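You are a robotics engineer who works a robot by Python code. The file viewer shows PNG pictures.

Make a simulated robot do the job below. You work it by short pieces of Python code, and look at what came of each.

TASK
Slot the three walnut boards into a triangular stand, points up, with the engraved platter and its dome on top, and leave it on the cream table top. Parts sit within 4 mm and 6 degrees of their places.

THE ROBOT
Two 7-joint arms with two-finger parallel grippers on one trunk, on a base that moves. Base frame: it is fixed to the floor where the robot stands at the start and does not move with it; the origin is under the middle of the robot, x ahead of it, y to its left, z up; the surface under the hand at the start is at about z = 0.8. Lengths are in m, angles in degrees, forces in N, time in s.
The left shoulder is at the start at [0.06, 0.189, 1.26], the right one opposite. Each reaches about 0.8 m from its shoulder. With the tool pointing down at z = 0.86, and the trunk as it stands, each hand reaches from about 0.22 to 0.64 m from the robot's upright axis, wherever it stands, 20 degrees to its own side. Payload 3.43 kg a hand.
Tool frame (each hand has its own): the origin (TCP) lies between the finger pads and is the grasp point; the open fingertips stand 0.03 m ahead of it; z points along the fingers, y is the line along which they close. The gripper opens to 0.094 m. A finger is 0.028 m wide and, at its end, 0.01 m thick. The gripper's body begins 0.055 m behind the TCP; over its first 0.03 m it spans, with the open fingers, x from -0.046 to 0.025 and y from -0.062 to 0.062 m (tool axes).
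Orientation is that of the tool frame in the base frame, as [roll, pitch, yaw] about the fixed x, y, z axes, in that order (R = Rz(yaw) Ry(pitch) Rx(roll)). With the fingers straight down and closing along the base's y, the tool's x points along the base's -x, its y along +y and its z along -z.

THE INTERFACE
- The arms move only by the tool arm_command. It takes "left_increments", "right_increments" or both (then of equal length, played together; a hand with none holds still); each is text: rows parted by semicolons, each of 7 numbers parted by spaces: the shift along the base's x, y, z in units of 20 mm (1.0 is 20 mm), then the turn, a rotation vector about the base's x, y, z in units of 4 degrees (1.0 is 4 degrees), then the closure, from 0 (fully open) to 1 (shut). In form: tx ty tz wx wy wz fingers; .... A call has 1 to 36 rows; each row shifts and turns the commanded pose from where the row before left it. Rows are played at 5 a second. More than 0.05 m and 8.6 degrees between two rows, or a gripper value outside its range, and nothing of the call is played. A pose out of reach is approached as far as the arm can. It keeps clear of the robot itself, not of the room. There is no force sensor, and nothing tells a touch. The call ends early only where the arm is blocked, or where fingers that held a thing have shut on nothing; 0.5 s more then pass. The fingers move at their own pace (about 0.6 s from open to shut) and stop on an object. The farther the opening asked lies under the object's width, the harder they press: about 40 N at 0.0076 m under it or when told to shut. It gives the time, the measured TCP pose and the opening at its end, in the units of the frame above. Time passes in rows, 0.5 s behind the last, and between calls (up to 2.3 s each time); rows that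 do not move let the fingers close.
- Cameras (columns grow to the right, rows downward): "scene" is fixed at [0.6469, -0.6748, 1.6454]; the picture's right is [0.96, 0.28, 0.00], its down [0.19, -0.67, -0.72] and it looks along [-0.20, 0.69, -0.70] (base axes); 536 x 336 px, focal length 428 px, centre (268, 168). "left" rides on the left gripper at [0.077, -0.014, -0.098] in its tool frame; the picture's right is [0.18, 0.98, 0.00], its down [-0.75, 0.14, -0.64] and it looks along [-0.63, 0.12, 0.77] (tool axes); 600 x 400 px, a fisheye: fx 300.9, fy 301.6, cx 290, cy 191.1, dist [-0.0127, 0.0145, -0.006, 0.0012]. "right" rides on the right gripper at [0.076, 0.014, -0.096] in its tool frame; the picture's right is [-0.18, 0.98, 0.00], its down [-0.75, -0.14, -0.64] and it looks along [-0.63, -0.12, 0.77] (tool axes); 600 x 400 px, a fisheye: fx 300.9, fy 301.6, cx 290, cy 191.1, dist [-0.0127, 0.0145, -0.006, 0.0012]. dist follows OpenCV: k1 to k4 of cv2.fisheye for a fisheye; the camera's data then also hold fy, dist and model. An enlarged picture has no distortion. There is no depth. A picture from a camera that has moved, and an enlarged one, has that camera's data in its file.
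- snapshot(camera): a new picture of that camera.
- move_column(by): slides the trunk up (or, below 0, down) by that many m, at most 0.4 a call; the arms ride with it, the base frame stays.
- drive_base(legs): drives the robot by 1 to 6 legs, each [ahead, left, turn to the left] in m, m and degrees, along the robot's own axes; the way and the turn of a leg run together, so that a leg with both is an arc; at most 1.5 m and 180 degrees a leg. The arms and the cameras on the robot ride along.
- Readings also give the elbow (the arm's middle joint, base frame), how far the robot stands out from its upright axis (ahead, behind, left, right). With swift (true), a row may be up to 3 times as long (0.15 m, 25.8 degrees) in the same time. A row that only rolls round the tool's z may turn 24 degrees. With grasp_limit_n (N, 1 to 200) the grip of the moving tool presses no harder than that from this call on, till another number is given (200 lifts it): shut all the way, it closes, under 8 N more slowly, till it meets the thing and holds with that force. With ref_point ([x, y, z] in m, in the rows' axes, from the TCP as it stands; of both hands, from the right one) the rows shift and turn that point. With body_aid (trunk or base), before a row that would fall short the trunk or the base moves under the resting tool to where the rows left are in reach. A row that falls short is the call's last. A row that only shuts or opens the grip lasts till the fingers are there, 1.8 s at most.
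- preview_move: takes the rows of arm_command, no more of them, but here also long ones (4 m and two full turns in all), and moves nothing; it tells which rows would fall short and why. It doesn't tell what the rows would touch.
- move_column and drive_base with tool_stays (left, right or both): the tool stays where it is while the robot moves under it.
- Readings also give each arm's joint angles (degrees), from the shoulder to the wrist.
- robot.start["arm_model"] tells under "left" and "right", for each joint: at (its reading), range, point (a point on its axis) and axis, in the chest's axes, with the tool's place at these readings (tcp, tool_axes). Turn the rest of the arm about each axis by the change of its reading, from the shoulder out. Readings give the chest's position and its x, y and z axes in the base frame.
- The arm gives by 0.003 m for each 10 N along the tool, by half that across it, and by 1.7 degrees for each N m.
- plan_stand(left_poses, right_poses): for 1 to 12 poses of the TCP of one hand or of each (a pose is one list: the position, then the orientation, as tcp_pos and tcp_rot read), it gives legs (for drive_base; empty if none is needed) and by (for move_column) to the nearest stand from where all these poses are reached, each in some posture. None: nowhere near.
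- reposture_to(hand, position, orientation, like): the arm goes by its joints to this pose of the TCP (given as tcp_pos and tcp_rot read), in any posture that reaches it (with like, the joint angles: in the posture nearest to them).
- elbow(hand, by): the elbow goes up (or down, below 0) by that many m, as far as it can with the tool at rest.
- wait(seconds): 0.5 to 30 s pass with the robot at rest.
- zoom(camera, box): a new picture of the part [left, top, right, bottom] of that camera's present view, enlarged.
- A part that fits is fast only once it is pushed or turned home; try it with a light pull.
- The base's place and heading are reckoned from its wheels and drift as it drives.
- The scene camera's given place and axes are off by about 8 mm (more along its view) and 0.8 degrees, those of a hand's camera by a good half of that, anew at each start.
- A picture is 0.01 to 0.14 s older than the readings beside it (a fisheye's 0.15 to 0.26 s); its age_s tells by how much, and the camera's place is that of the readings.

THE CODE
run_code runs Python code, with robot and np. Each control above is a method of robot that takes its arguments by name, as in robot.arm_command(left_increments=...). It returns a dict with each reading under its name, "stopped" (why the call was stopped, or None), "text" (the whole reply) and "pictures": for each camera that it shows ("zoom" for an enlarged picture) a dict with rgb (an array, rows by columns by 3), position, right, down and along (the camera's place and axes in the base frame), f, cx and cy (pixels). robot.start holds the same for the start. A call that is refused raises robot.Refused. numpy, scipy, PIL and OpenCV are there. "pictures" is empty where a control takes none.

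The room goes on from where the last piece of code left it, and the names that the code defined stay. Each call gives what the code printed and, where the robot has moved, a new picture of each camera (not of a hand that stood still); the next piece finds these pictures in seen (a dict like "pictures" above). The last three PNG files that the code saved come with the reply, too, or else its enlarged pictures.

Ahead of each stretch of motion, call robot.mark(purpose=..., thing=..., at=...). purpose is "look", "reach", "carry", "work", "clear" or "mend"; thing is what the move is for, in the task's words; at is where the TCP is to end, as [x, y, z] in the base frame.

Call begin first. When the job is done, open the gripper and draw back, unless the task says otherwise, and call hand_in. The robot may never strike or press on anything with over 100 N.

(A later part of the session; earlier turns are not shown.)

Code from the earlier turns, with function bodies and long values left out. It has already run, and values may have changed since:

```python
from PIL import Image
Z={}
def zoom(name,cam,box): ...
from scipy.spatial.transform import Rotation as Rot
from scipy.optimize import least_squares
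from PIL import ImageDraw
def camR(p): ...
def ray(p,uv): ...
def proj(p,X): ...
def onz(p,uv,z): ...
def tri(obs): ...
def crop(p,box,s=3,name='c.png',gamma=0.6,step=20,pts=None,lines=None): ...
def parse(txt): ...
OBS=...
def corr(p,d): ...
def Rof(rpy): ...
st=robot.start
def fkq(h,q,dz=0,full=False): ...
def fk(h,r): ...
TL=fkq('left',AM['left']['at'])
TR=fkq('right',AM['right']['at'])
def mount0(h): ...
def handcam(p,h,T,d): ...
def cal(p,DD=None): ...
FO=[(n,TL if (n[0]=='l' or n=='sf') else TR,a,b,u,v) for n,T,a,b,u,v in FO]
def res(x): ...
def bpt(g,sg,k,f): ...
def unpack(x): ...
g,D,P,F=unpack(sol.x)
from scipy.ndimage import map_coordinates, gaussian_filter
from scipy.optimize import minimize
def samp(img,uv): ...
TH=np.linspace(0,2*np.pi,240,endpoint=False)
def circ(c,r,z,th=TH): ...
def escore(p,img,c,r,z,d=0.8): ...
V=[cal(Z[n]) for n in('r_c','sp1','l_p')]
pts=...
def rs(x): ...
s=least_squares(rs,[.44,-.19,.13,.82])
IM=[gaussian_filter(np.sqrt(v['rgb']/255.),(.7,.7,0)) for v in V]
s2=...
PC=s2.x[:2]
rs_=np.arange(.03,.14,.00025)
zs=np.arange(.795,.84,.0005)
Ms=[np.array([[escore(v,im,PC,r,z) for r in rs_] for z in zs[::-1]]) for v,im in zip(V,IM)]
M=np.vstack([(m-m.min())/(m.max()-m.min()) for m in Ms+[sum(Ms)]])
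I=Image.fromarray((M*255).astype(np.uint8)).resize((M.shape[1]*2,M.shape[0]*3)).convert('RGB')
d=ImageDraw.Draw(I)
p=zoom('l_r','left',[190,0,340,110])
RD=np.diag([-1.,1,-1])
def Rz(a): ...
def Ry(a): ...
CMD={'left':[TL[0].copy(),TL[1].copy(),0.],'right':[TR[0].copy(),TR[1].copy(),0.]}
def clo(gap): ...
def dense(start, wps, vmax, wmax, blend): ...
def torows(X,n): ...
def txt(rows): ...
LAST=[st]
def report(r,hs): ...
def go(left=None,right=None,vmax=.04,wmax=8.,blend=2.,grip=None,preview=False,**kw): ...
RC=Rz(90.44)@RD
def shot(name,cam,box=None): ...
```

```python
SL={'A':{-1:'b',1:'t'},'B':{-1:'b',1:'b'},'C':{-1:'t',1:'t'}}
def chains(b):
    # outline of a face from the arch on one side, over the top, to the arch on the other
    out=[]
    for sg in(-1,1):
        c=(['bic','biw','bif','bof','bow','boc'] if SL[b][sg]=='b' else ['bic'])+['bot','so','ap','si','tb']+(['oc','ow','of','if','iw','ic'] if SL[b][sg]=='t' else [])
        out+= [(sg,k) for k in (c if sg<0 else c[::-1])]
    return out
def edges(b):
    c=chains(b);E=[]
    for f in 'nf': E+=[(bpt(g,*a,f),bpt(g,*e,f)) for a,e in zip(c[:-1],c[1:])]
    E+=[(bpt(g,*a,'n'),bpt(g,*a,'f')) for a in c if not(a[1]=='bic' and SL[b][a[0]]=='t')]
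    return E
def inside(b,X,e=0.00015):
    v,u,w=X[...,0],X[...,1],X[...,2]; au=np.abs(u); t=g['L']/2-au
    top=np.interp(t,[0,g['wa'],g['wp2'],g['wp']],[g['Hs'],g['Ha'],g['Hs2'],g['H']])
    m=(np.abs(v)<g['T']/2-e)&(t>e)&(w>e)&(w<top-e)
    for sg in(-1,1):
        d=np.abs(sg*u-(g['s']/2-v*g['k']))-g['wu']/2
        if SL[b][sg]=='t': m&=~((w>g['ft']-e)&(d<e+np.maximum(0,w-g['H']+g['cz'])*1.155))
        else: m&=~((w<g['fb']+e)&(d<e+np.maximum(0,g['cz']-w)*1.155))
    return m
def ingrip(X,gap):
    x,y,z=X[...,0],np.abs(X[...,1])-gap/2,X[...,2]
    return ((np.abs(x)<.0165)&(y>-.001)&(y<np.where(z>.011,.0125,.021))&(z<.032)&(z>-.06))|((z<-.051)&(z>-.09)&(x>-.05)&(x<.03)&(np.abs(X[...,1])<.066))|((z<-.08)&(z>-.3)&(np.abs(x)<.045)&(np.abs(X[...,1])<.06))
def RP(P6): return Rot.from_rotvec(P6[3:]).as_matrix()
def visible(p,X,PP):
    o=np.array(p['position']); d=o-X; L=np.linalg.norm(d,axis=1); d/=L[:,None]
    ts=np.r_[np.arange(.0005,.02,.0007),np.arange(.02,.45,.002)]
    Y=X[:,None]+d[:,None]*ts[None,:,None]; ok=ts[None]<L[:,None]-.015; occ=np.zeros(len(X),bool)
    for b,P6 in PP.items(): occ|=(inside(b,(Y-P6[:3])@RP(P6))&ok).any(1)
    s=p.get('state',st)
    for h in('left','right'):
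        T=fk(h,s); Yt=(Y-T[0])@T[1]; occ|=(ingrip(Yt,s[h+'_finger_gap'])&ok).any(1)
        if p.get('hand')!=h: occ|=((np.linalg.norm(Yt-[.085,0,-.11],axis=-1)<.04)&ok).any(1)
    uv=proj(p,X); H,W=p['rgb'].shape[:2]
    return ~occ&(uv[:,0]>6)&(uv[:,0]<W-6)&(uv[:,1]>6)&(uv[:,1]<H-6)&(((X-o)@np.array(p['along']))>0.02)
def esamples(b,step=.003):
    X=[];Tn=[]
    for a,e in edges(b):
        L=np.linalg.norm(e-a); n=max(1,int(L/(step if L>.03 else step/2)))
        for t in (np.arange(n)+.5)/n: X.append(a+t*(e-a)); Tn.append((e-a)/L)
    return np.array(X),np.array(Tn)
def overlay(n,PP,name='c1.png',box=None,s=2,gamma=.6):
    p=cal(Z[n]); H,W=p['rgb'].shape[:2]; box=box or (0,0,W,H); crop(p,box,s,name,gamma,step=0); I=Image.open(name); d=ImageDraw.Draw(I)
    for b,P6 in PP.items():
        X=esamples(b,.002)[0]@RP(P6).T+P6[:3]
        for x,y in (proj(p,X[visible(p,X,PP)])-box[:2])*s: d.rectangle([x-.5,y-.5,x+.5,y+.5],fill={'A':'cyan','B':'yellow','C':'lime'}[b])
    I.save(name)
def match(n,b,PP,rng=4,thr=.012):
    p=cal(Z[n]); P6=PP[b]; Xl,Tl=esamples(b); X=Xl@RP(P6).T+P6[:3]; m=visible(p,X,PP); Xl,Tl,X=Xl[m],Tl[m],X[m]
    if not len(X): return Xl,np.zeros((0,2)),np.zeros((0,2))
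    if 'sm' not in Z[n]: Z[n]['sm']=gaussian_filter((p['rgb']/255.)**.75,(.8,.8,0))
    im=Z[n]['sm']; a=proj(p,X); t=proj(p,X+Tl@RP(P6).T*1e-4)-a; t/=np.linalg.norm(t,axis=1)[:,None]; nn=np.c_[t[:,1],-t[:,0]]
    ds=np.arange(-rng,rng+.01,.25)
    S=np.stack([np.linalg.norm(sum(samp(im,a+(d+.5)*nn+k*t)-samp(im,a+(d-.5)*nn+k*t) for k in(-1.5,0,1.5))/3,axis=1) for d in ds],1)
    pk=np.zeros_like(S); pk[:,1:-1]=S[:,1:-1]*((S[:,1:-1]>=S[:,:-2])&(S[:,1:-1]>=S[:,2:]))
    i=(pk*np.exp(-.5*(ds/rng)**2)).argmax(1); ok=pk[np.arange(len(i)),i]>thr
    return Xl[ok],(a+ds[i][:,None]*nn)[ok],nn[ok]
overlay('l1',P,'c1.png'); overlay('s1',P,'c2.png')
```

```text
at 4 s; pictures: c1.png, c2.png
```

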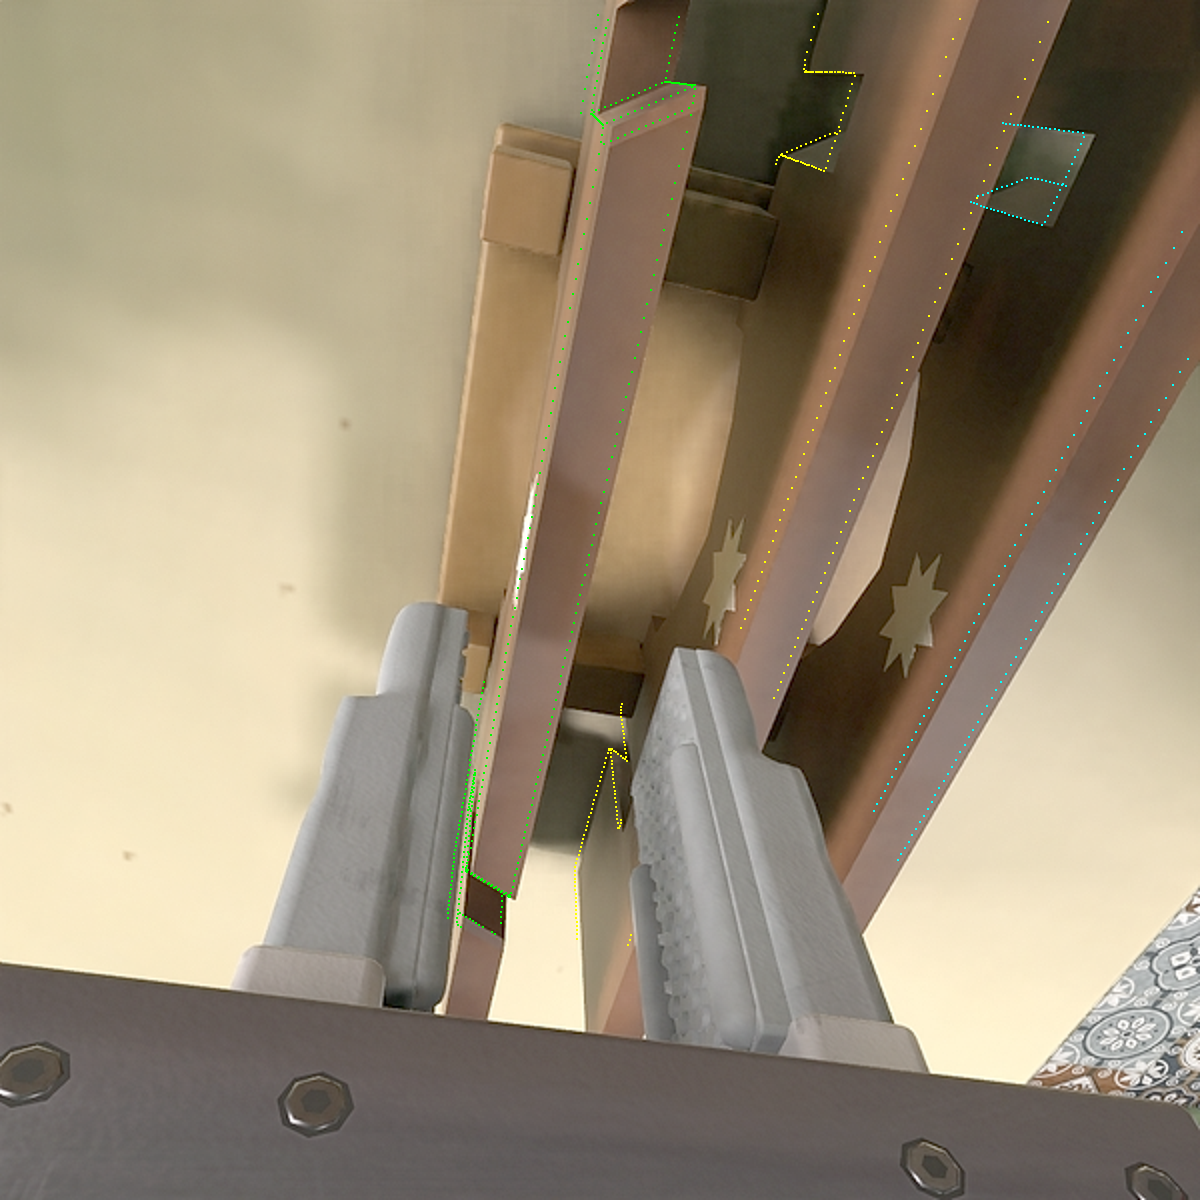

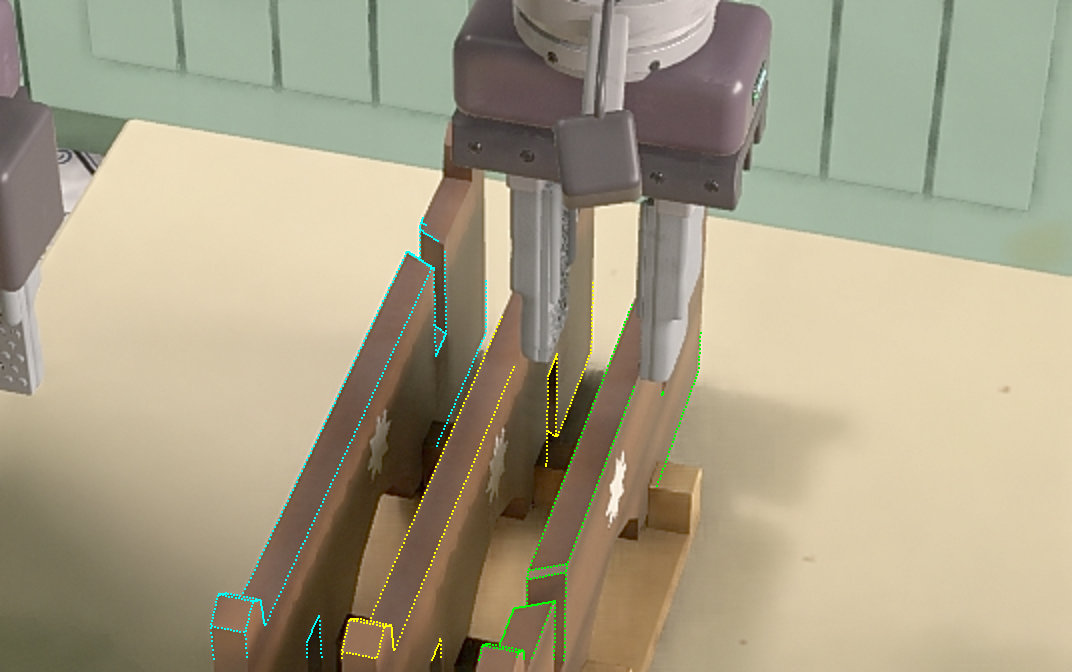

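```python
g=dict(L=.292,T=.012,H=.09,Hs=.104,Ha=.11,wp=.018,s=.17,wu=.01456,c=.00231,cz=.002,ft=.0448,fb=.045,k=.57735,wp2=.016,wa=.009,Hs2=.104)
POSE={b+'0':P[b].copy() for b in P}
PO=[(o[0],o[1]+'0',bpt(g,*o[2:5]),o[5:7]) for o in OBS+parse('''
l1 C-: ic n 353 52.5; iw n 353 44; ic f 307.5 70.5; if n 336 41
l1 C+: ic n 258 449; ic f 237 438
l1 B-: bof f 432 37; bif f 417 86
l1 A-: bof f 547.5 67.5; bif f 526.5 113.5
l1 B+: bot f 289.5 434''')]
EO={}   # (image, pose name) -> matched edge points
HE={}   # small error of each hand pose
def hkey(p): return (p['hand'],)+tuple(np.round(p['T'][0],4))
def calh(p,DD,he):
    if 'hand' not in p: return corr(p,DD['s'])
    e=he.get(hkey(p),np.zeros(6)); return handcam(p,p['hand'],(p['T'][0]+e[:3],RP(e)@p['T'][1]),DD[p['hand'][0]])
def cal(p,DD=None): return calh(p,DD or D,HE)
FLAT=set(POSE)
def bundle():
    global D,F,HE
    G={}
    for n,k,X,uv in PO: G.setdefault((n,k),[]).append((X,uv))
    G={k:(np.array([a for a,b in v]),np.array([b for a,b in v])) for k,v in G.items()}
    ims=set([k[0] for k in list(G)+list(EO)]+[o[0] for o in FO]); pn=sorted(set(k[1] for k in list(G)+list(EO))); hk=sorted(set(hkey(Z[n]) for n in ims if 'hand' in Z[n]))
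    def un(x): return {'l':x[:6],'r':x[6:12],'s':x[12:18]},x[18:21],{k:x[21+6*i:27+6*i] for i,k in enumerate(pn)},{k:x[21+6*(len(pn)+i):27+6*(len(pn)+i)] for i,k in enumerate(hk)}
    def rs(x):
        D_,F_,P_,H_=un(x); C={n:calh(Z[n],D_,H_) for n in ims}; r=[]
        rob=lambda e: np.sign(e)*np.sqrt(np.log1p(e**2/2)*2)
        for (n,k),(X,uv) in G.items(): r.append(rob(((proj(C[n],X@RP(P_[k]).T+P_[k][:3])-uv)/.7).ravel()))
        for (n,k),(X,uv,nn) in EO.items(): r.append(.5*rob(((proj(C[n],X@RP(P_[k]).T+P_[k][:3])-uv)*nn).sum(1)/.5))
        for n,T,a,b,u,v in FO: r.append((proj(calh(Z[n],D_,{}),T[0]+T[1]@(F_*[a,b,1]))[0]-(u,v))/2.5)
        for c in 'lr': r+=[D_[c][:3]/[0.004,.004,.007],D_[c][3:]/np.radians(.4)]
        r+=[D_['s'][:3]/[.006,.006,.012],D_['s'][3:]/np.radians(.6),(F_-[.0137,.0475,.03])/[.001,.0007,.0007]]
        for k in pn:
            if k in FLAT: r.append(RP(P_[k])[:2,2]/np.radians(.1))
        for k in hk: r+=[H_[k][:3]/.0004,H_[k][3:]/np.radians(.07)]
        return np.concatenate(r)
    x=np.concatenate([D['l'],D['r'],D['s'],F]+[POSE[k] for k in pn]+[HE.get(k,np.zeros(6)) for k in hk])
    s=least_squares(rs,x,x_scale=.001); D,F,P_,HE=un(s.x); POSE.update(P_)
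    sd=np.sqrt(np.diag(np.linalg.inv(s.jac.T@s.jac)))
    for c in D: print(c,D[c][:3]*1000,np.degrees(D[c][3:]))
    for i,k in enumerate(pn): print(k,POSE[k][:3],Rot.from_rotvec(POSE[k][3:]).as_euler('xyz',degrees=True),'sd',sd[21+6*i:24+6*i]*1000)
    for k in hk: print(k[0],np.array(k[1:]),HE[k][:3]*1000,np.degrees(HE[k][3:]))
    print('F',F,'rms',np.sqrt(np.mean(s.fun**2)))
bundle()
PP={b:POSE[b+'0'] for b in 'ABC'}
for n in('l1','s1'):
    for b in 'ABC': EO[(n,b+'0')]=match(n,b,PP,2)
bundle()
PP={b:POSE[b+'0'] for b in 'ABC'}
def inhand(h,P6,s=None):
    T=fk(h,s or LAST[0]); e=HE.get((h,)+tuple(np.round(T[0],4)),np.zeros(6)); R=RP(P6)
    print('TCP in board (v,u,w) mm',R.T@(T[0]+e[:3]-P6[:3])*1000,'rot',Rot.from_matrix(R.T@RP(e)@T[1]@RD).as_euler('xyz',degrees=True))
inhand('left',POSE['C0'])
```

```text
l [-2.2913 -0.8881 -3.1785] [ 0.4508  0.4171 -0.1996]
r [ -0.4862  -3.2598 -12.0139] [ 0.1907 -0.0792 -0.2301]
s [ 5.0974 -2.4407  1.0509] [-0.0446 -0.1259  0.2678]
A0 [0.36   0.1679 0.8088] [-0.0312  0.0057  0.4493] sd [0.3385 0.3265 0.8683]
B0 [0.4049 0.1683 0.8087] [-0.0323  0.033   0.4658] sd [0.338  0.3217 0.8719]
C0 [0.45   0.1687 0.8087] [-0.0104 -0.0272  0.4738] sd [0.3383 0.3305 0.8748]
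left [0.4124 0.2116 1.0737] [-0.3336 -0.031   0.1289] [0.0077 0.0307 0.0049]
left [0.4495 0.168  0.9668] [ 0.582   0.2793 -0.2105] [ 0.0139 -0.0182  0.0077]
right [ 0.3311 -0.1101  1.1083] [-0.0698 -0.1617  0.0708] [ 0.0069  0.0032 -0.017 ]
F [0.0137 0.0478 0.0301] rms 0.52549465334246
l [-2.4102 -1.0564 -3.2449] [ 0.3935  0.4552 -0.171 ]
r [ -0.5489  -3.3149 -12.1596] [ 0.1604 -0.0585 -0.2201]
s [ 5.24   -2.3939  0.6688] [-0.0277 -0.1267  0.2429]
A0 [0.3601 0.168  0.8091] [-0.0144 -0.0278  0.4624] sd [0.3228 0.3211 0.8493]
B0 [0.405  0.1684 0.8091] [-0.0099 -0.0259  0.4763] sd [0.3217 0.3152 0.8508]
C0 [0.45   0.1688 0.8091] [ 0.0045 -0.0496  0.4811] sd [0.3218 0.3227 0.8539]
left [0.4124 0.2116 1.0737] [-0.3691 -0.0149  0.4789] [-0.0229  0.0406  0.0149]
left [0.4495 0.168  0.9668] [ 0.5807  0.2054 -0.6541] [ 0.0233  0.0165 -0.0054]
right [ 0.3311 -0.1101  1.1083] [-0.0308 -0.1511  0.109 ] [ 0.0079  0.0014 -0.0172]
F [0.0138 0.0478 0.0301] rms 0.3767739434309633
TCP in board (v,u,w) mm [  0.1415  -0.5827 157.0012] rot [ 0.1625 -0.0249 90.0164]
at 4 s; pictures: none, as the robot has not moved
```

```python
pc=CMD['left'][0]+[0,.0005,-.077]
r=go(left=[(pc,RC,clo(.032))],vmax=.02,grip=1.)
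shot('l2','left',[150,0,450,300]); shot('s2','scene',[230,110,320,210])
```

```text
6 rows
t 6.0 stopped None trunk [-0.832, 0.158]
left cmd [0.4508 0.1694 0.888 ] fk-cmd mm [-0.1753 -0.3545  0.5077] rot [ 0.1242 -0.0104  0.0784] read-cmd [ 1.8 -0.4 -0.4] [ 0.1008 -0.0992  0.0599] gap 0.0161 [-3.0, 53.6, 26.8, 85.2, -0.5, 14.4, 94.0]
at 6 s; pictures: scene, left, 035_zoom.png, 036_zoom.png
```

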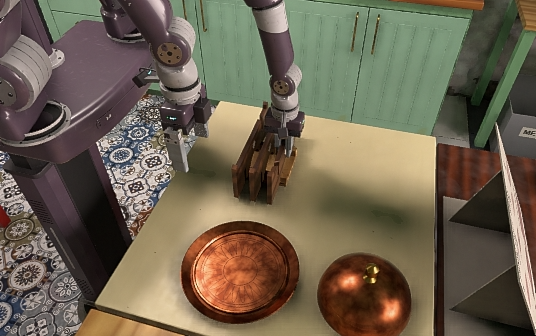

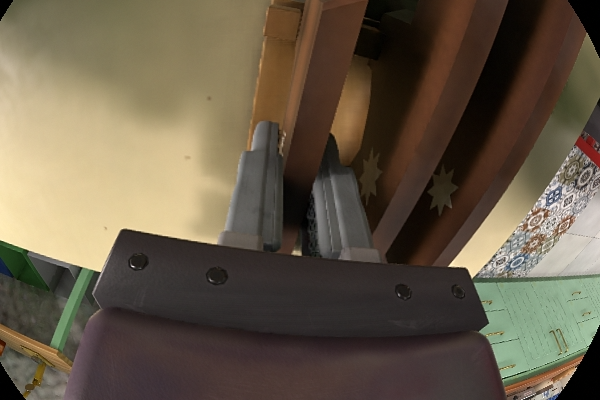

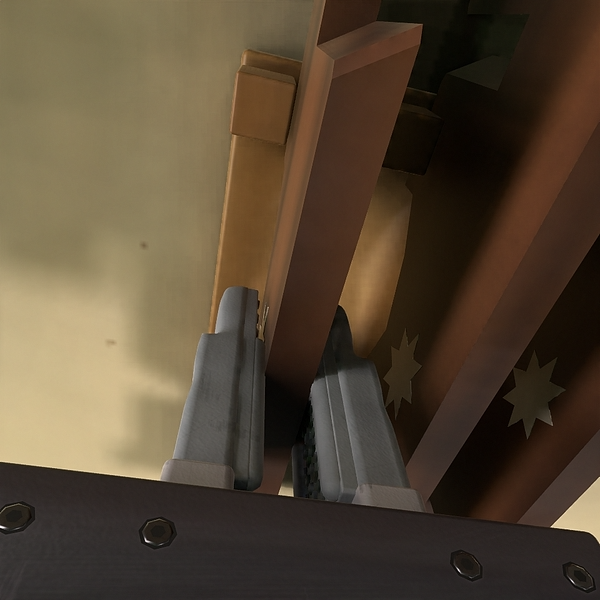

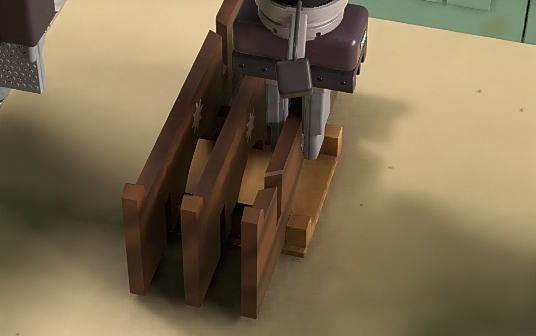

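```python
s=robot.snapshot(camera='left'); print({k:v for k,v in s.items() if k!='pictures'})
r=robot.wait(seconds=.5); report(r,['left'])
shot('l3','left',[150,0,450,300]); shot('s3','scene',[230,110,320,210])
```

```text
{'stopped': None, 'text': 'taken', 'taken': ''}
t 6.5 stopped None trunk [-0.832, 0.158]
left cmd [0.4508 0.1694 0.888 ] fk-cmd mm [-0.1753 -0.3545  0.5077] rot [ 0.1242 -0.0104  0.0784] read-cmd [ 1.8 -0.4 -0.4] [ 0.1008 -0.0992  0.0599] gap 0.0161 [-3.0, 53.6, 26.8, 85.2, -0.5, 14.4, 94.0]
at 7 s; pictures: scene, 040_zoom.png, 041_zoom.png
```

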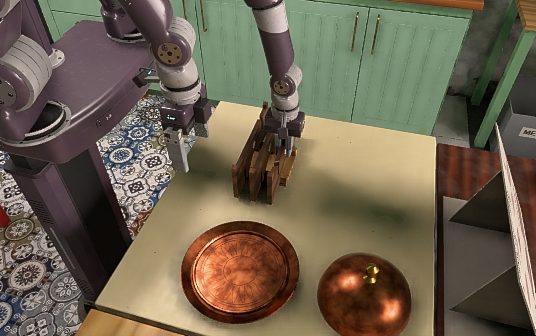

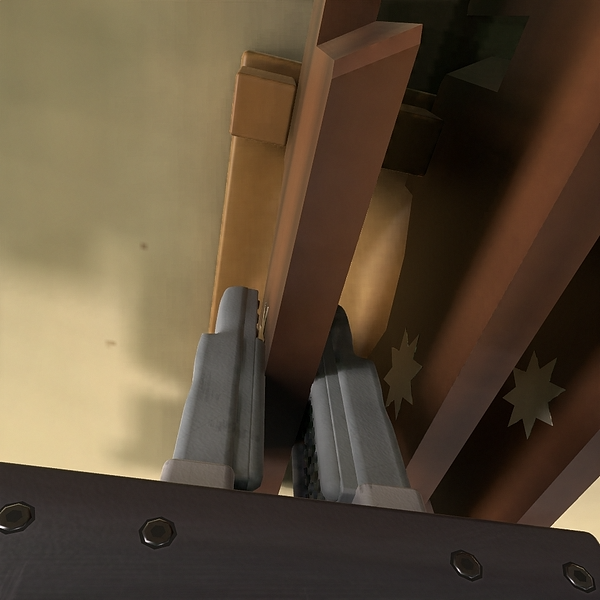

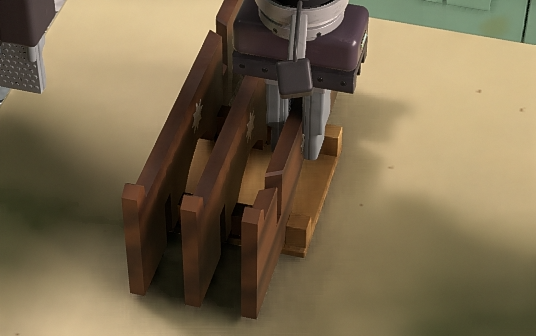

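```python
def fitpose(b,PP,ims,prior=(.003,1.5),rngs=(6,3,2),flat=None,fixz=None,verbose=True):
    P0=PP[b].copy(); PP=dict(PP); C={n:cal(Z[n]) for n in ims}
    mk=lambda x: np.r_[P0[:3]+x[:3],(Rot.from_rotvec(x[3:])*Rot.from_rotvec(P0[3:])).as_rotvec()]
    x=np.zeros(6)
    for rg in rngs:
        M={n:match(n,b,PP,rg) for n in ims}
        def rs(x):
            Q=mk(x); r=[]
            for n,(X,uv,nn) in M.items():
                if len(X): e=((proj(C[n],X@RP(Q).T+Q[:3])-uv)*nn).sum(1)/(rg/4); r.append(.5*np.sign(e)*np.sqrt(np.log1p(e**2/2)*2))
            r+=[x[:3]/prior[0],x[3:]/np.radians(prior[1])]
            if flat: r.append(RP(Q)[:2,2]/np.radians(flat))
            if fixz: r.append([(Q[2]-fixz)/.0001])
            return np.concatenate(r)
        s=least_squares(rs,x,x_scale=.001); x=s.x; PP[b]=mk(x)
    sd=np.sqrt(np.diag(np.linalg.inv(s.jac.T@s.jac)))
    if verbose: print(b,ims,[len(M[n][0]) for n in ims],PP[b][:3],Rot.from_rotvec(PP[b][3:]).as_euler('xyz',degrees=True),'sd',sd[:3]*1000,np.degrees(sd[3:]),'rms %.2f'%np.sqrt(np.mean(s.fun**2)))
    return PP[b]
PP['C']=fitpose('C',PP,['l3','s3']); inhand('left',PP['C'])
shot('l3b','left',[215,110,385,270]); crop(Z['l3b'],(0,0,600,600),2,'c3.png',step=0)
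overlay('l3',PP,'c1.png'); overlay('s3',PP,'c2.png')
```

```text
C ['l3', 's3'] [116, 302] [0.4503 0.1687 0.809 ] [0.0385 0.383  0.4002] sd [0.1291 0.0987 0.2024] [0.0756 0.0655 0.0473] rms 0.29
TCP in board (v,u,w) mm [-0.1978  0.3953 79.5015] rot [-0.3943 -0.0848 90.119 ]
at 7 s; pictures: c3.png, c1.png, c2.png
```

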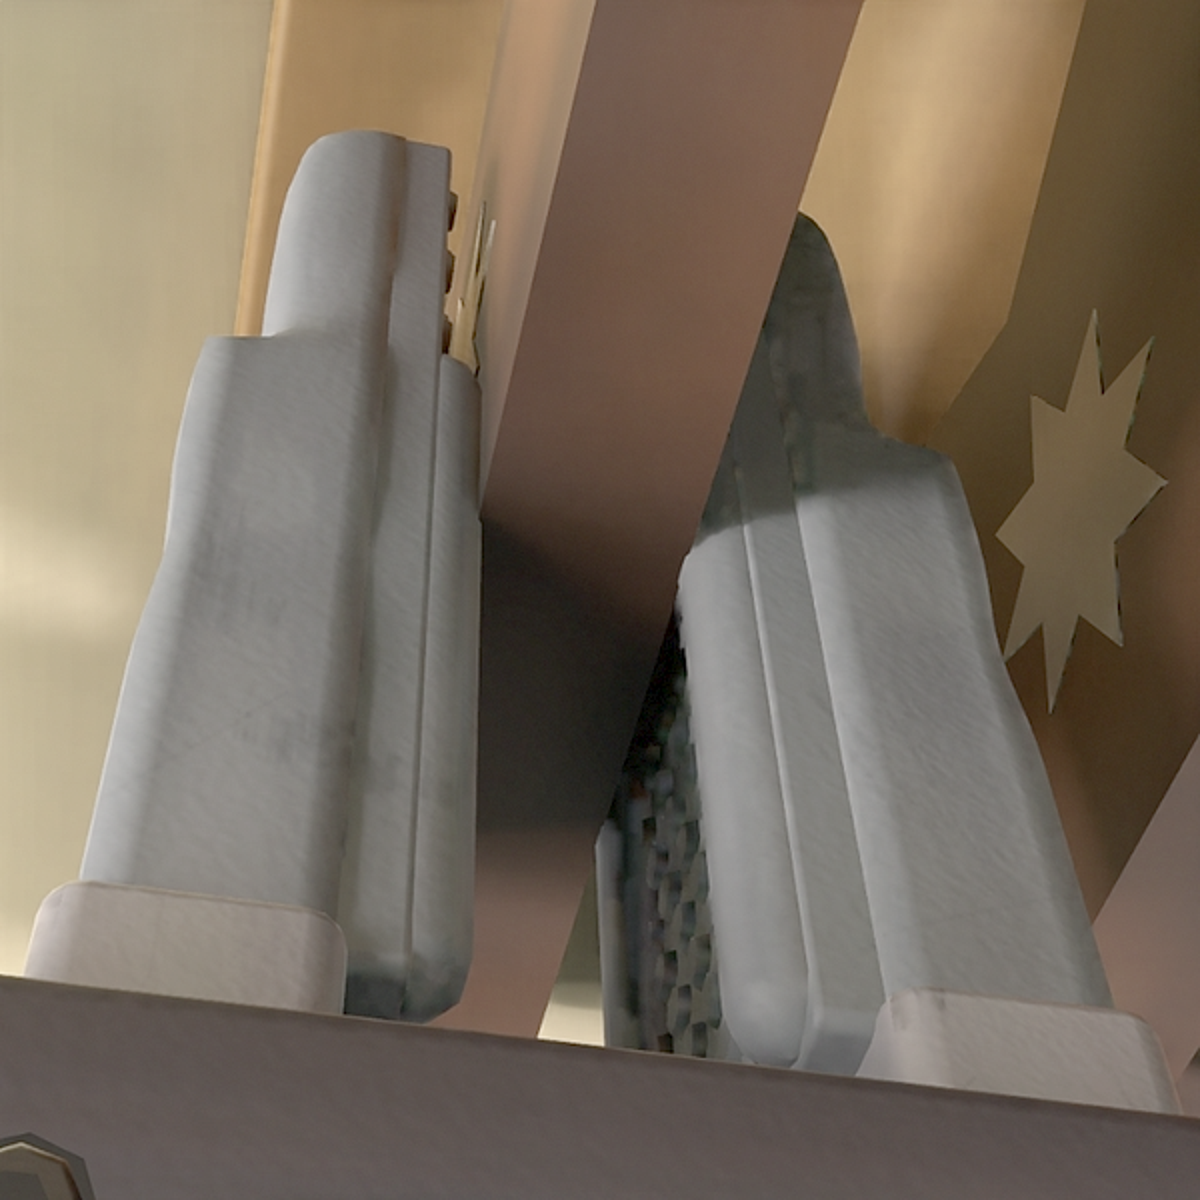

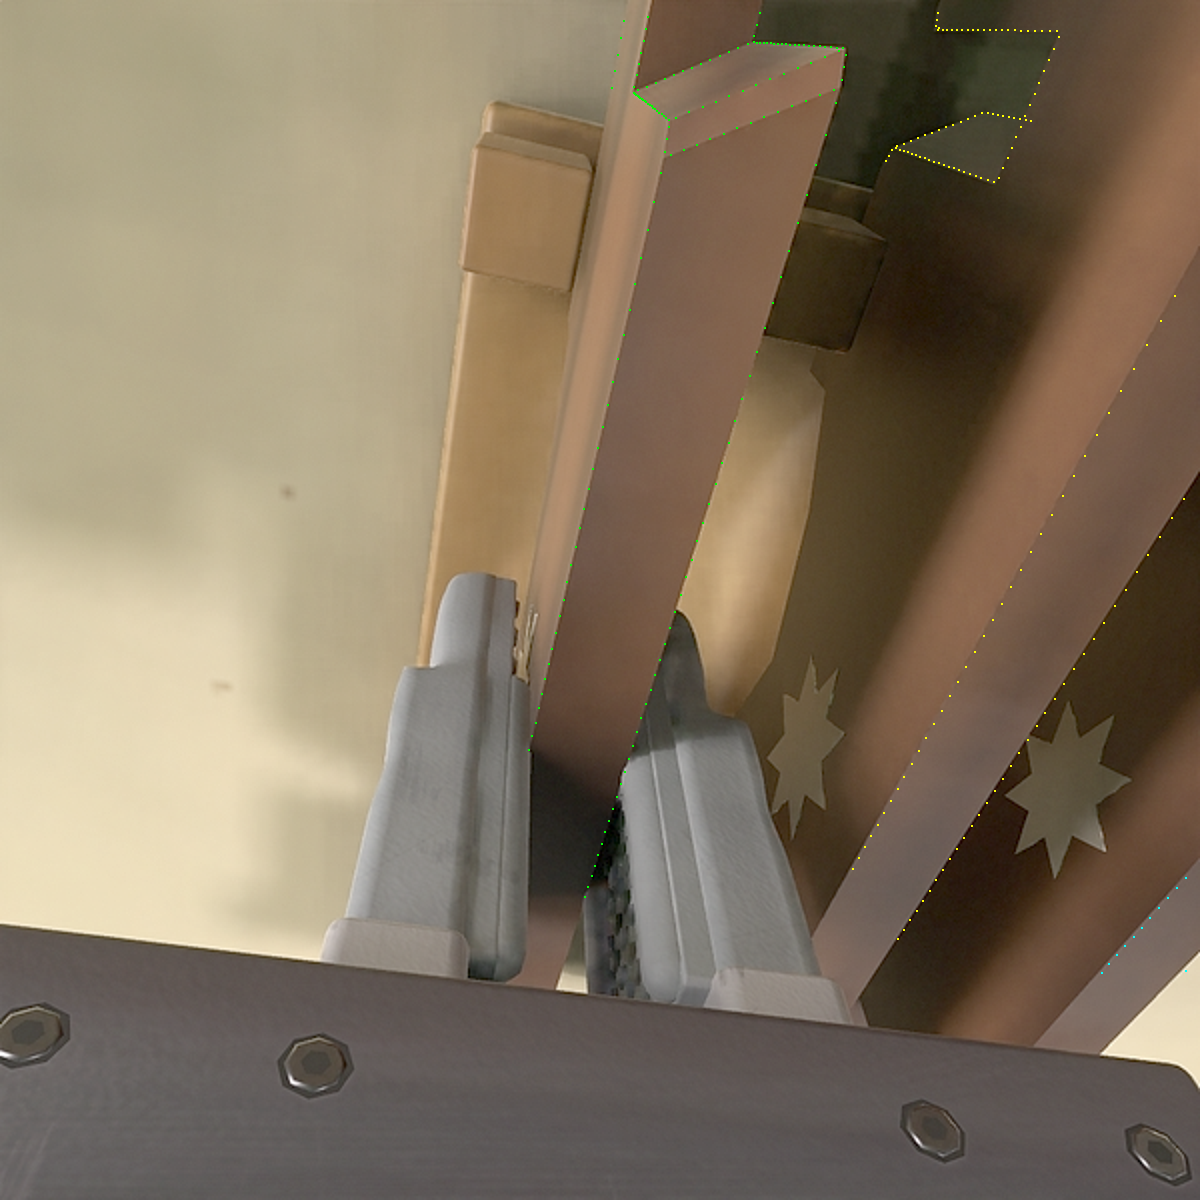

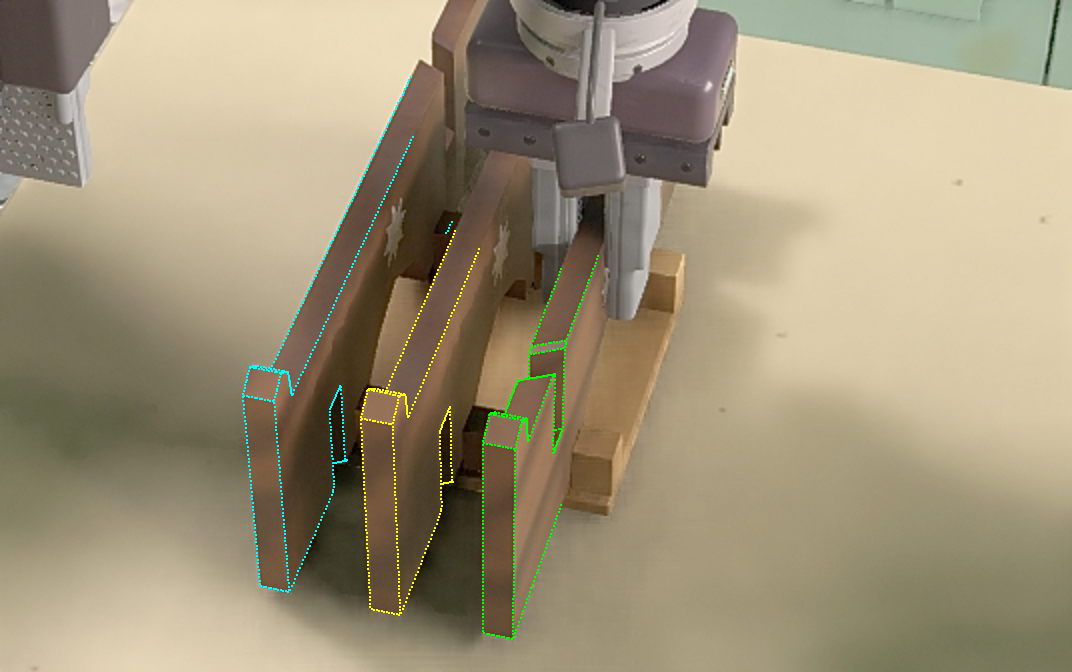

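```python
SC=np.array([.57,.15]); PHI=-10.; RI=g['s']/2/np.sqrt(3)
c=np.r_[SC,0]-RI*Rz(PHI)[:,0]; R1=Rz(90+PHI)@RD
robot.mark(purpose='carry',thing='walnut board with two top slots',at=[c[0],c[1],.8795])
r=go(left=[(pc+[0,0,.055],RC,1.),(c+[0,0,.943],R1,1.),(c+[0,0,.8795],R1,1.)],vmax=.018,blend=2.)
shot('l4','left',[150,0,450,300]); shot('s4','scene',[245,110,355,220])
T3=Z['l3']['T']; T4=Z['l4']['T']
def moved(P6,Ta,Tb):
    R=Tb[1]@Ta[1].T; return np.r_[Tb[0]+R@(P6[:3]-Ta[0]),Rot.from_matrix(R@RP(P6)).as_rotvec()]
PP['C']=moved(PP['C'],T3,T4); print(PP['C'])
PP['C']=fitpose('C',PP,['l4','s4']); inhand('left',PP['C'])
overlay('s4',PP,'c1.png')
```

```text
13 rows
t 9.5 stopped None trunk [-0.832, 0.158]
left cmd [0.5217 0.1585 0.8795] fk-cmd mm [ 0.6242 -1.1247  1.4885] rot [-0.0672 -0.2994  0.0917] read-cmd [ 2.2292 -1.0217 -0.3   ] [ 0.0639 -0.2143  0.0998] gap 0.0161 [-3.9, 65.2, 18.7, 68.4, 0.1, 27.4, 83.9]
[ 0.5223  0.1569  0.8015 -0.0016  0.0017 -0.175 ]
C ['l4', 's4'] [113, 308] [0.5221 0.1569 0.8012] [-0.0956  0.1185 -9.9492] sd [0.146  0.0981 0.208 ] [0.0779 0.0774 0.0472] rms 0.29
TCP in board (v,u,w) mm [-0.0879  0.3972 79.8068] rot [-0.425  -0.081  90.0409]
at 9 s; pictures: scene, left, c1.png
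```

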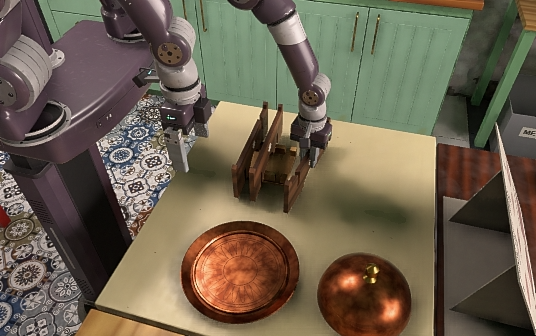

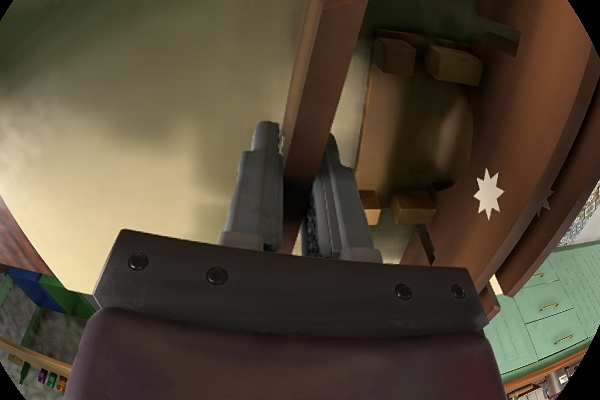

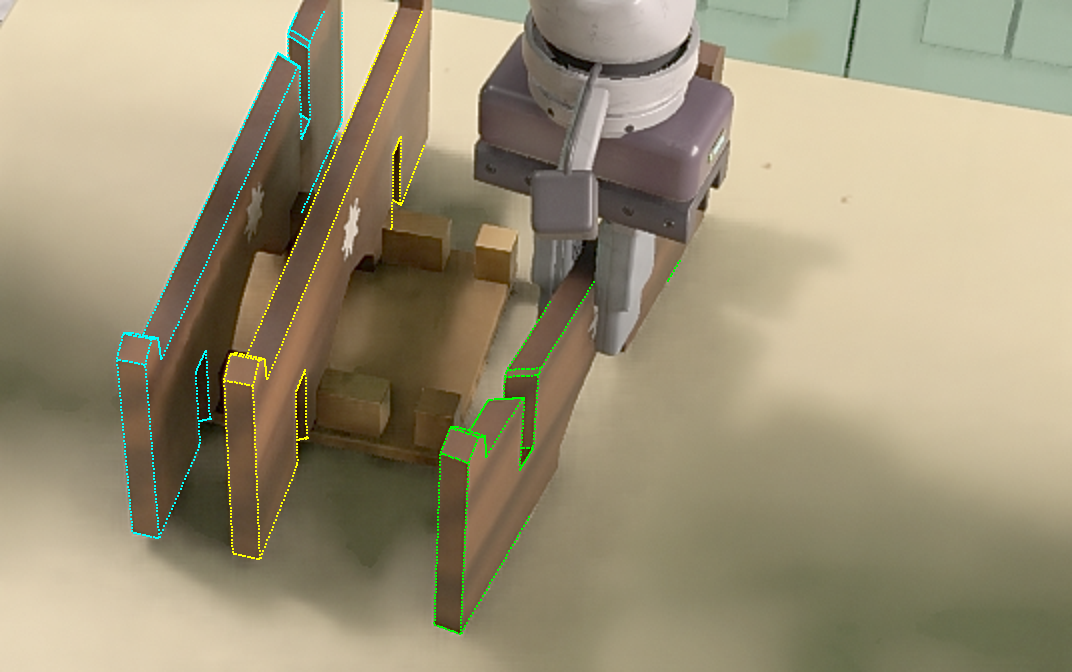

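```python
robot.mark(purpose='clear',thing='walnut board with two top slots',at=[c[0],c[1],.96])
r=robot.arm_command(left_increments='0 0 0 0 0 0 %.3f'%clo(.034)); CMD['left'][2]=clo(.034); report(r,['left'])
pa=POSE['A0'][:3]+RP(POSE['A0'])@[0,-.025,.076]; pa[0]+=.0004
robot.mark(purpose='reach',thing='walnut board with one top and one bottom slot',at=pa.tolist())
r=go(left=[(c+[0,0,.975],R1,clo(.034)),(np.r_[pa[:2],.975],RC,clo(.034)),(np.r_[pa[:2],.95],RC,clo(.034))],vmax=.03,blend=2.)
shot('l5','left',[20,0,420,260]); shot('s5','scene',[230,95,350,220])
PP['C']=fitpose('C',PP,['l5','s5']); PP['C']=fitpose('C',PP,['s5'],flat=.1)
overlay('l5',PP,'c1.png'); overlay('s5',PP,'c2.png')
```

```text
t 10.3 stopped None trunk [-0.832, 0.158]
left cmd [0.5217 0.1585 0.8795] fk-cmd mm [-0.3201 -0.2511 -0.407 ] rot [-0.0599 -0.1997  0.0918] read-cmd [ 1.4292 -0.8217 -1.9   ] [-0.0346 -0.197   0.1   ] gap 0.0339 [-3.8, 65.4, 18.8, 68.3, 0.1, 27.3, 83.8]
12 rows
t 13.2 stopped None trunk [-0.832, 0.158]
left cmd [0.3606 0.143  0.95  ] fk-cmd mm [-0.3904  0.2094  0.2364] rot [-0.0211 -0.3036 -0.1366] read-cmd [ 0.5764  0.277  -1.3   ] [ 0.0007 -0.1    -0.04  ] gap 0.0339 [-8.7, 32.2, 35.9, 107.0, -0.3, 4.6, 99.3]
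C ['l5', 's5'] [308, 622] [0.522  0.1571 0.8008] [-0.0059 -0.1397 -9.94  ] sd [0.0817 0.0608 0.0619] [0.0374 0.0574 0.0219] rms 0.26
C ['s5'] [623] [0.5218 0.1571 0.8008] [ 0.0037 -0.0052 -9.9283] sd [0.1721 1.0825 0.947 ] [0.0698 0.068  0.0366] rms 0.26
at 13 s; pictures: scene, left, c1.png, c2.png
```

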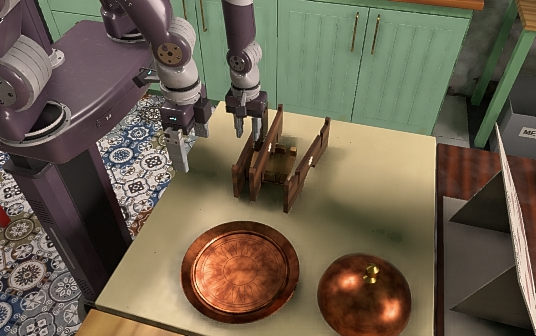

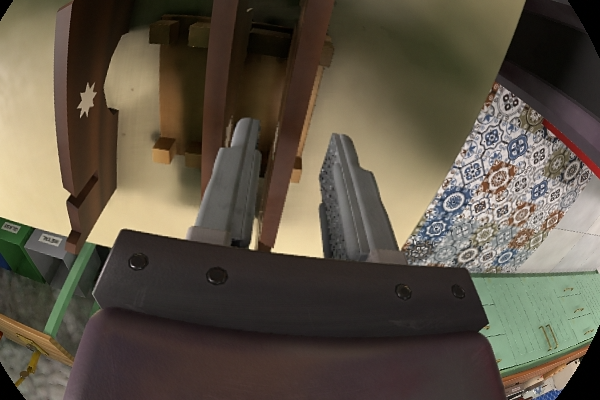

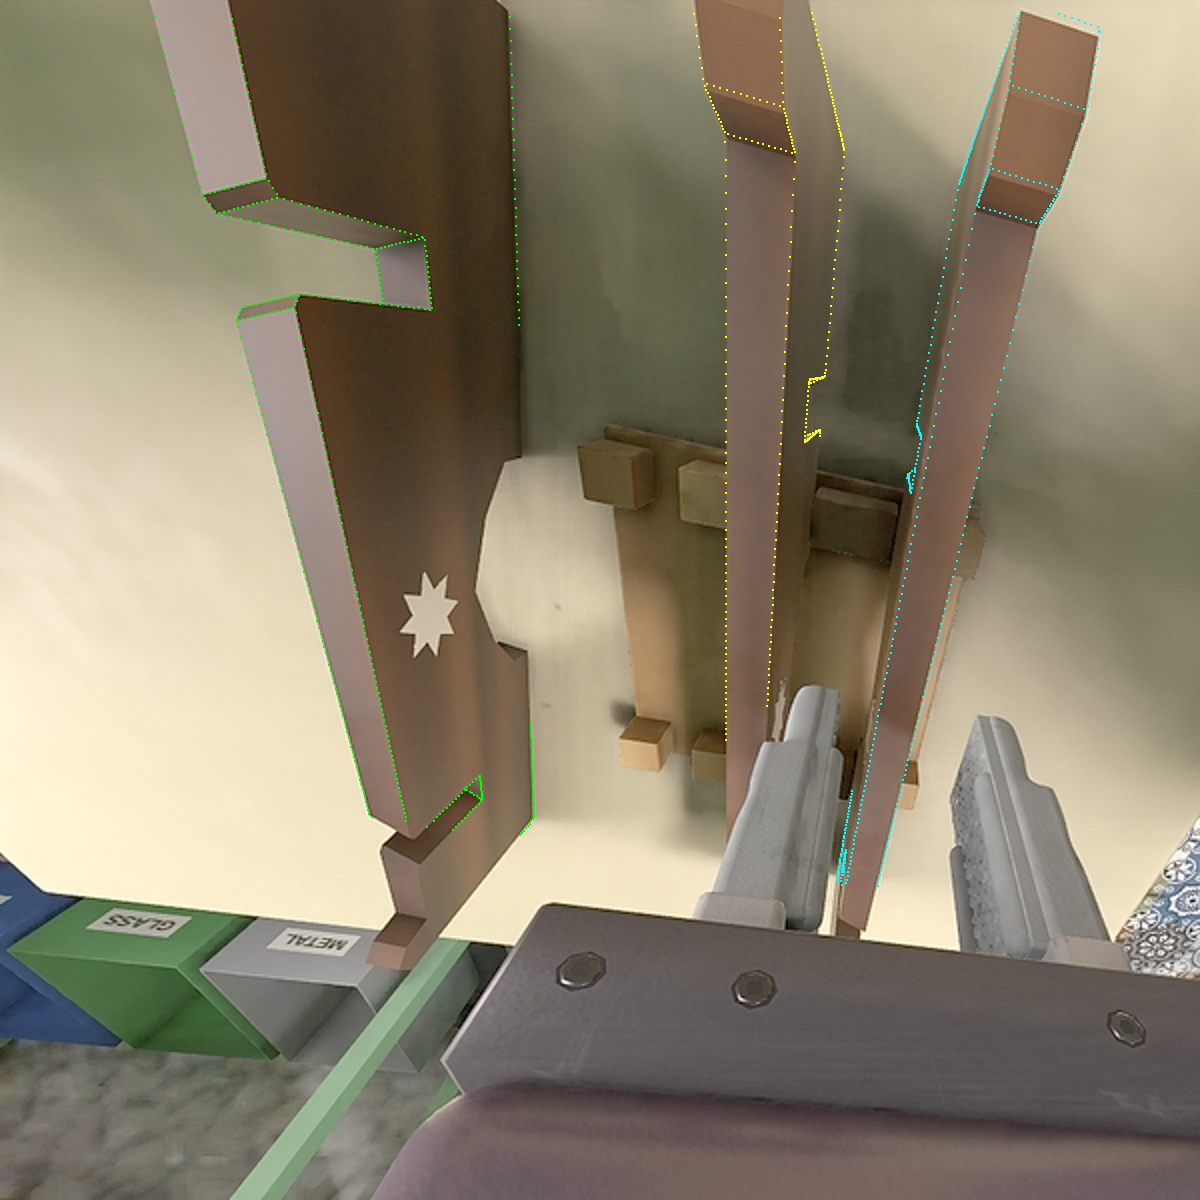

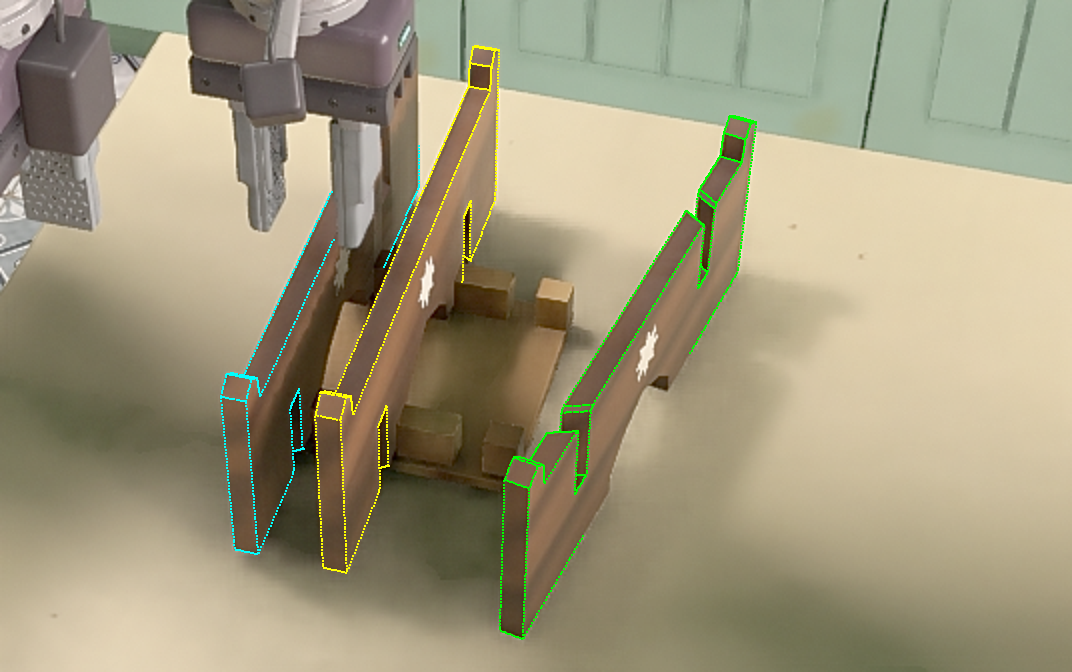

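```python
POSE['C1']=PP['C'].copy(); FLAT.add('C1')
for n in('l5','s5'):
    for b,k in (('A','A0'),('B','B0'),('C','C1')): EO[(n,k)]=match(n,b,PP,2)
bundle(); PP={'A':POSE['A0'],'B':POSE['B0'],'C':POSE['C1']}; inhand('left',PP['A'])
r=go(left=[(pa,RC,clo(.034))],vmax=.02,grip=1.)
shot('l6','left',[130,0,470,260]); shot('s6','scene',[205,105,315,210])
PP['A']=fitpose('A',PP,['l6','s6']); inhand('left',PP['A'])
overlay('l6',PP,'c1.png'); overlay('s6',PP,'c2.png')
```

```text
l [-2.5336 -1.0676 -3.4047] [ 0.3734  0.499  -0.1555]
r [ -0.5854  -3.335  -12.1946] [ 0.1562 -0.0476 -0.2058]
s [ 4.8941 -2.0971  1.0418] [-0.0081 -0.1051  0.218 ]
A0 [0.3601 0.1681 0.8091] [ 0.0059 -0.035   0.4534] sd [0.2729 0.2905 0.8294]
B0 [0.405  0.1685 0.8091] [ 0.0063 -0.0332  0.4625] sd [0.2728 0.2873 0.8306]
C0 [0.4501 0.1689 0.8091] [ 0.022  -0.0544  0.4725] sd [0.2747 0.2992 0.8337]
C1 [0.5218 0.1571 0.8009] [-0.0254 -0.0543 -9.9045] sd [0.2809 0.3533 0.8456]
left [0.3602 0.1432 0.9502] [-0.0171 -0.1337  0.3189] [-0.0014  0.0634  0.0491]
left [0.4124 0.2116 1.0737] [-0.3096  0.0107  0.3799] [-0.0424  0.0421 -0.0093]
left [0.4495 0.168  0.9668] [ 0.5654  0.3321 -0.7844] [ 0.0273 -0.0239 -0.0301]
right [ 0.3311 -0.1101  1.1083] [-0.0649 -0.1447  0.0511] [ 0.0094  0.0018 -0.0183]
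F [0.0138 0.0478 0.03  ] rms 0.33625805113040447
TCP in board (v,u,w) mm [  0.0171 -25.008  141.4753] rot [-0.205   0.0301 89.8991]
6 rows
t 15.2 stopped None trunk [-0.832, 0.158]
left cmd [0.3606 0.143  0.8851] fk-cmd mm [-0.1077 -3.1105 -0.6174] rot [-0.006  -0.1036 -0.1381] read-cmd [ 1.4764 -2.823  -1.7831] [-0.    0.   -0.04] gap 0.0162 [-9.3, 48.9, 30.0, 103.8, 0.2, -2.8, 99.4]
A ['l6', 's6'] [90, 244] [0.3615 0.1681 0.8104] [ 0.3154 -0.2184 -0.0721] sd [0.1551 0.2136 0.4716] [0.1298 0.0682 0.0746] rms 0.46
TCP in board (v,u,w) mm [ -0.6769 -27.7457  74.1819] rot [ 0.1169  0.3206 90.374 ]
at 15 s; pictures: scene, left, c1.png, c2.png
```

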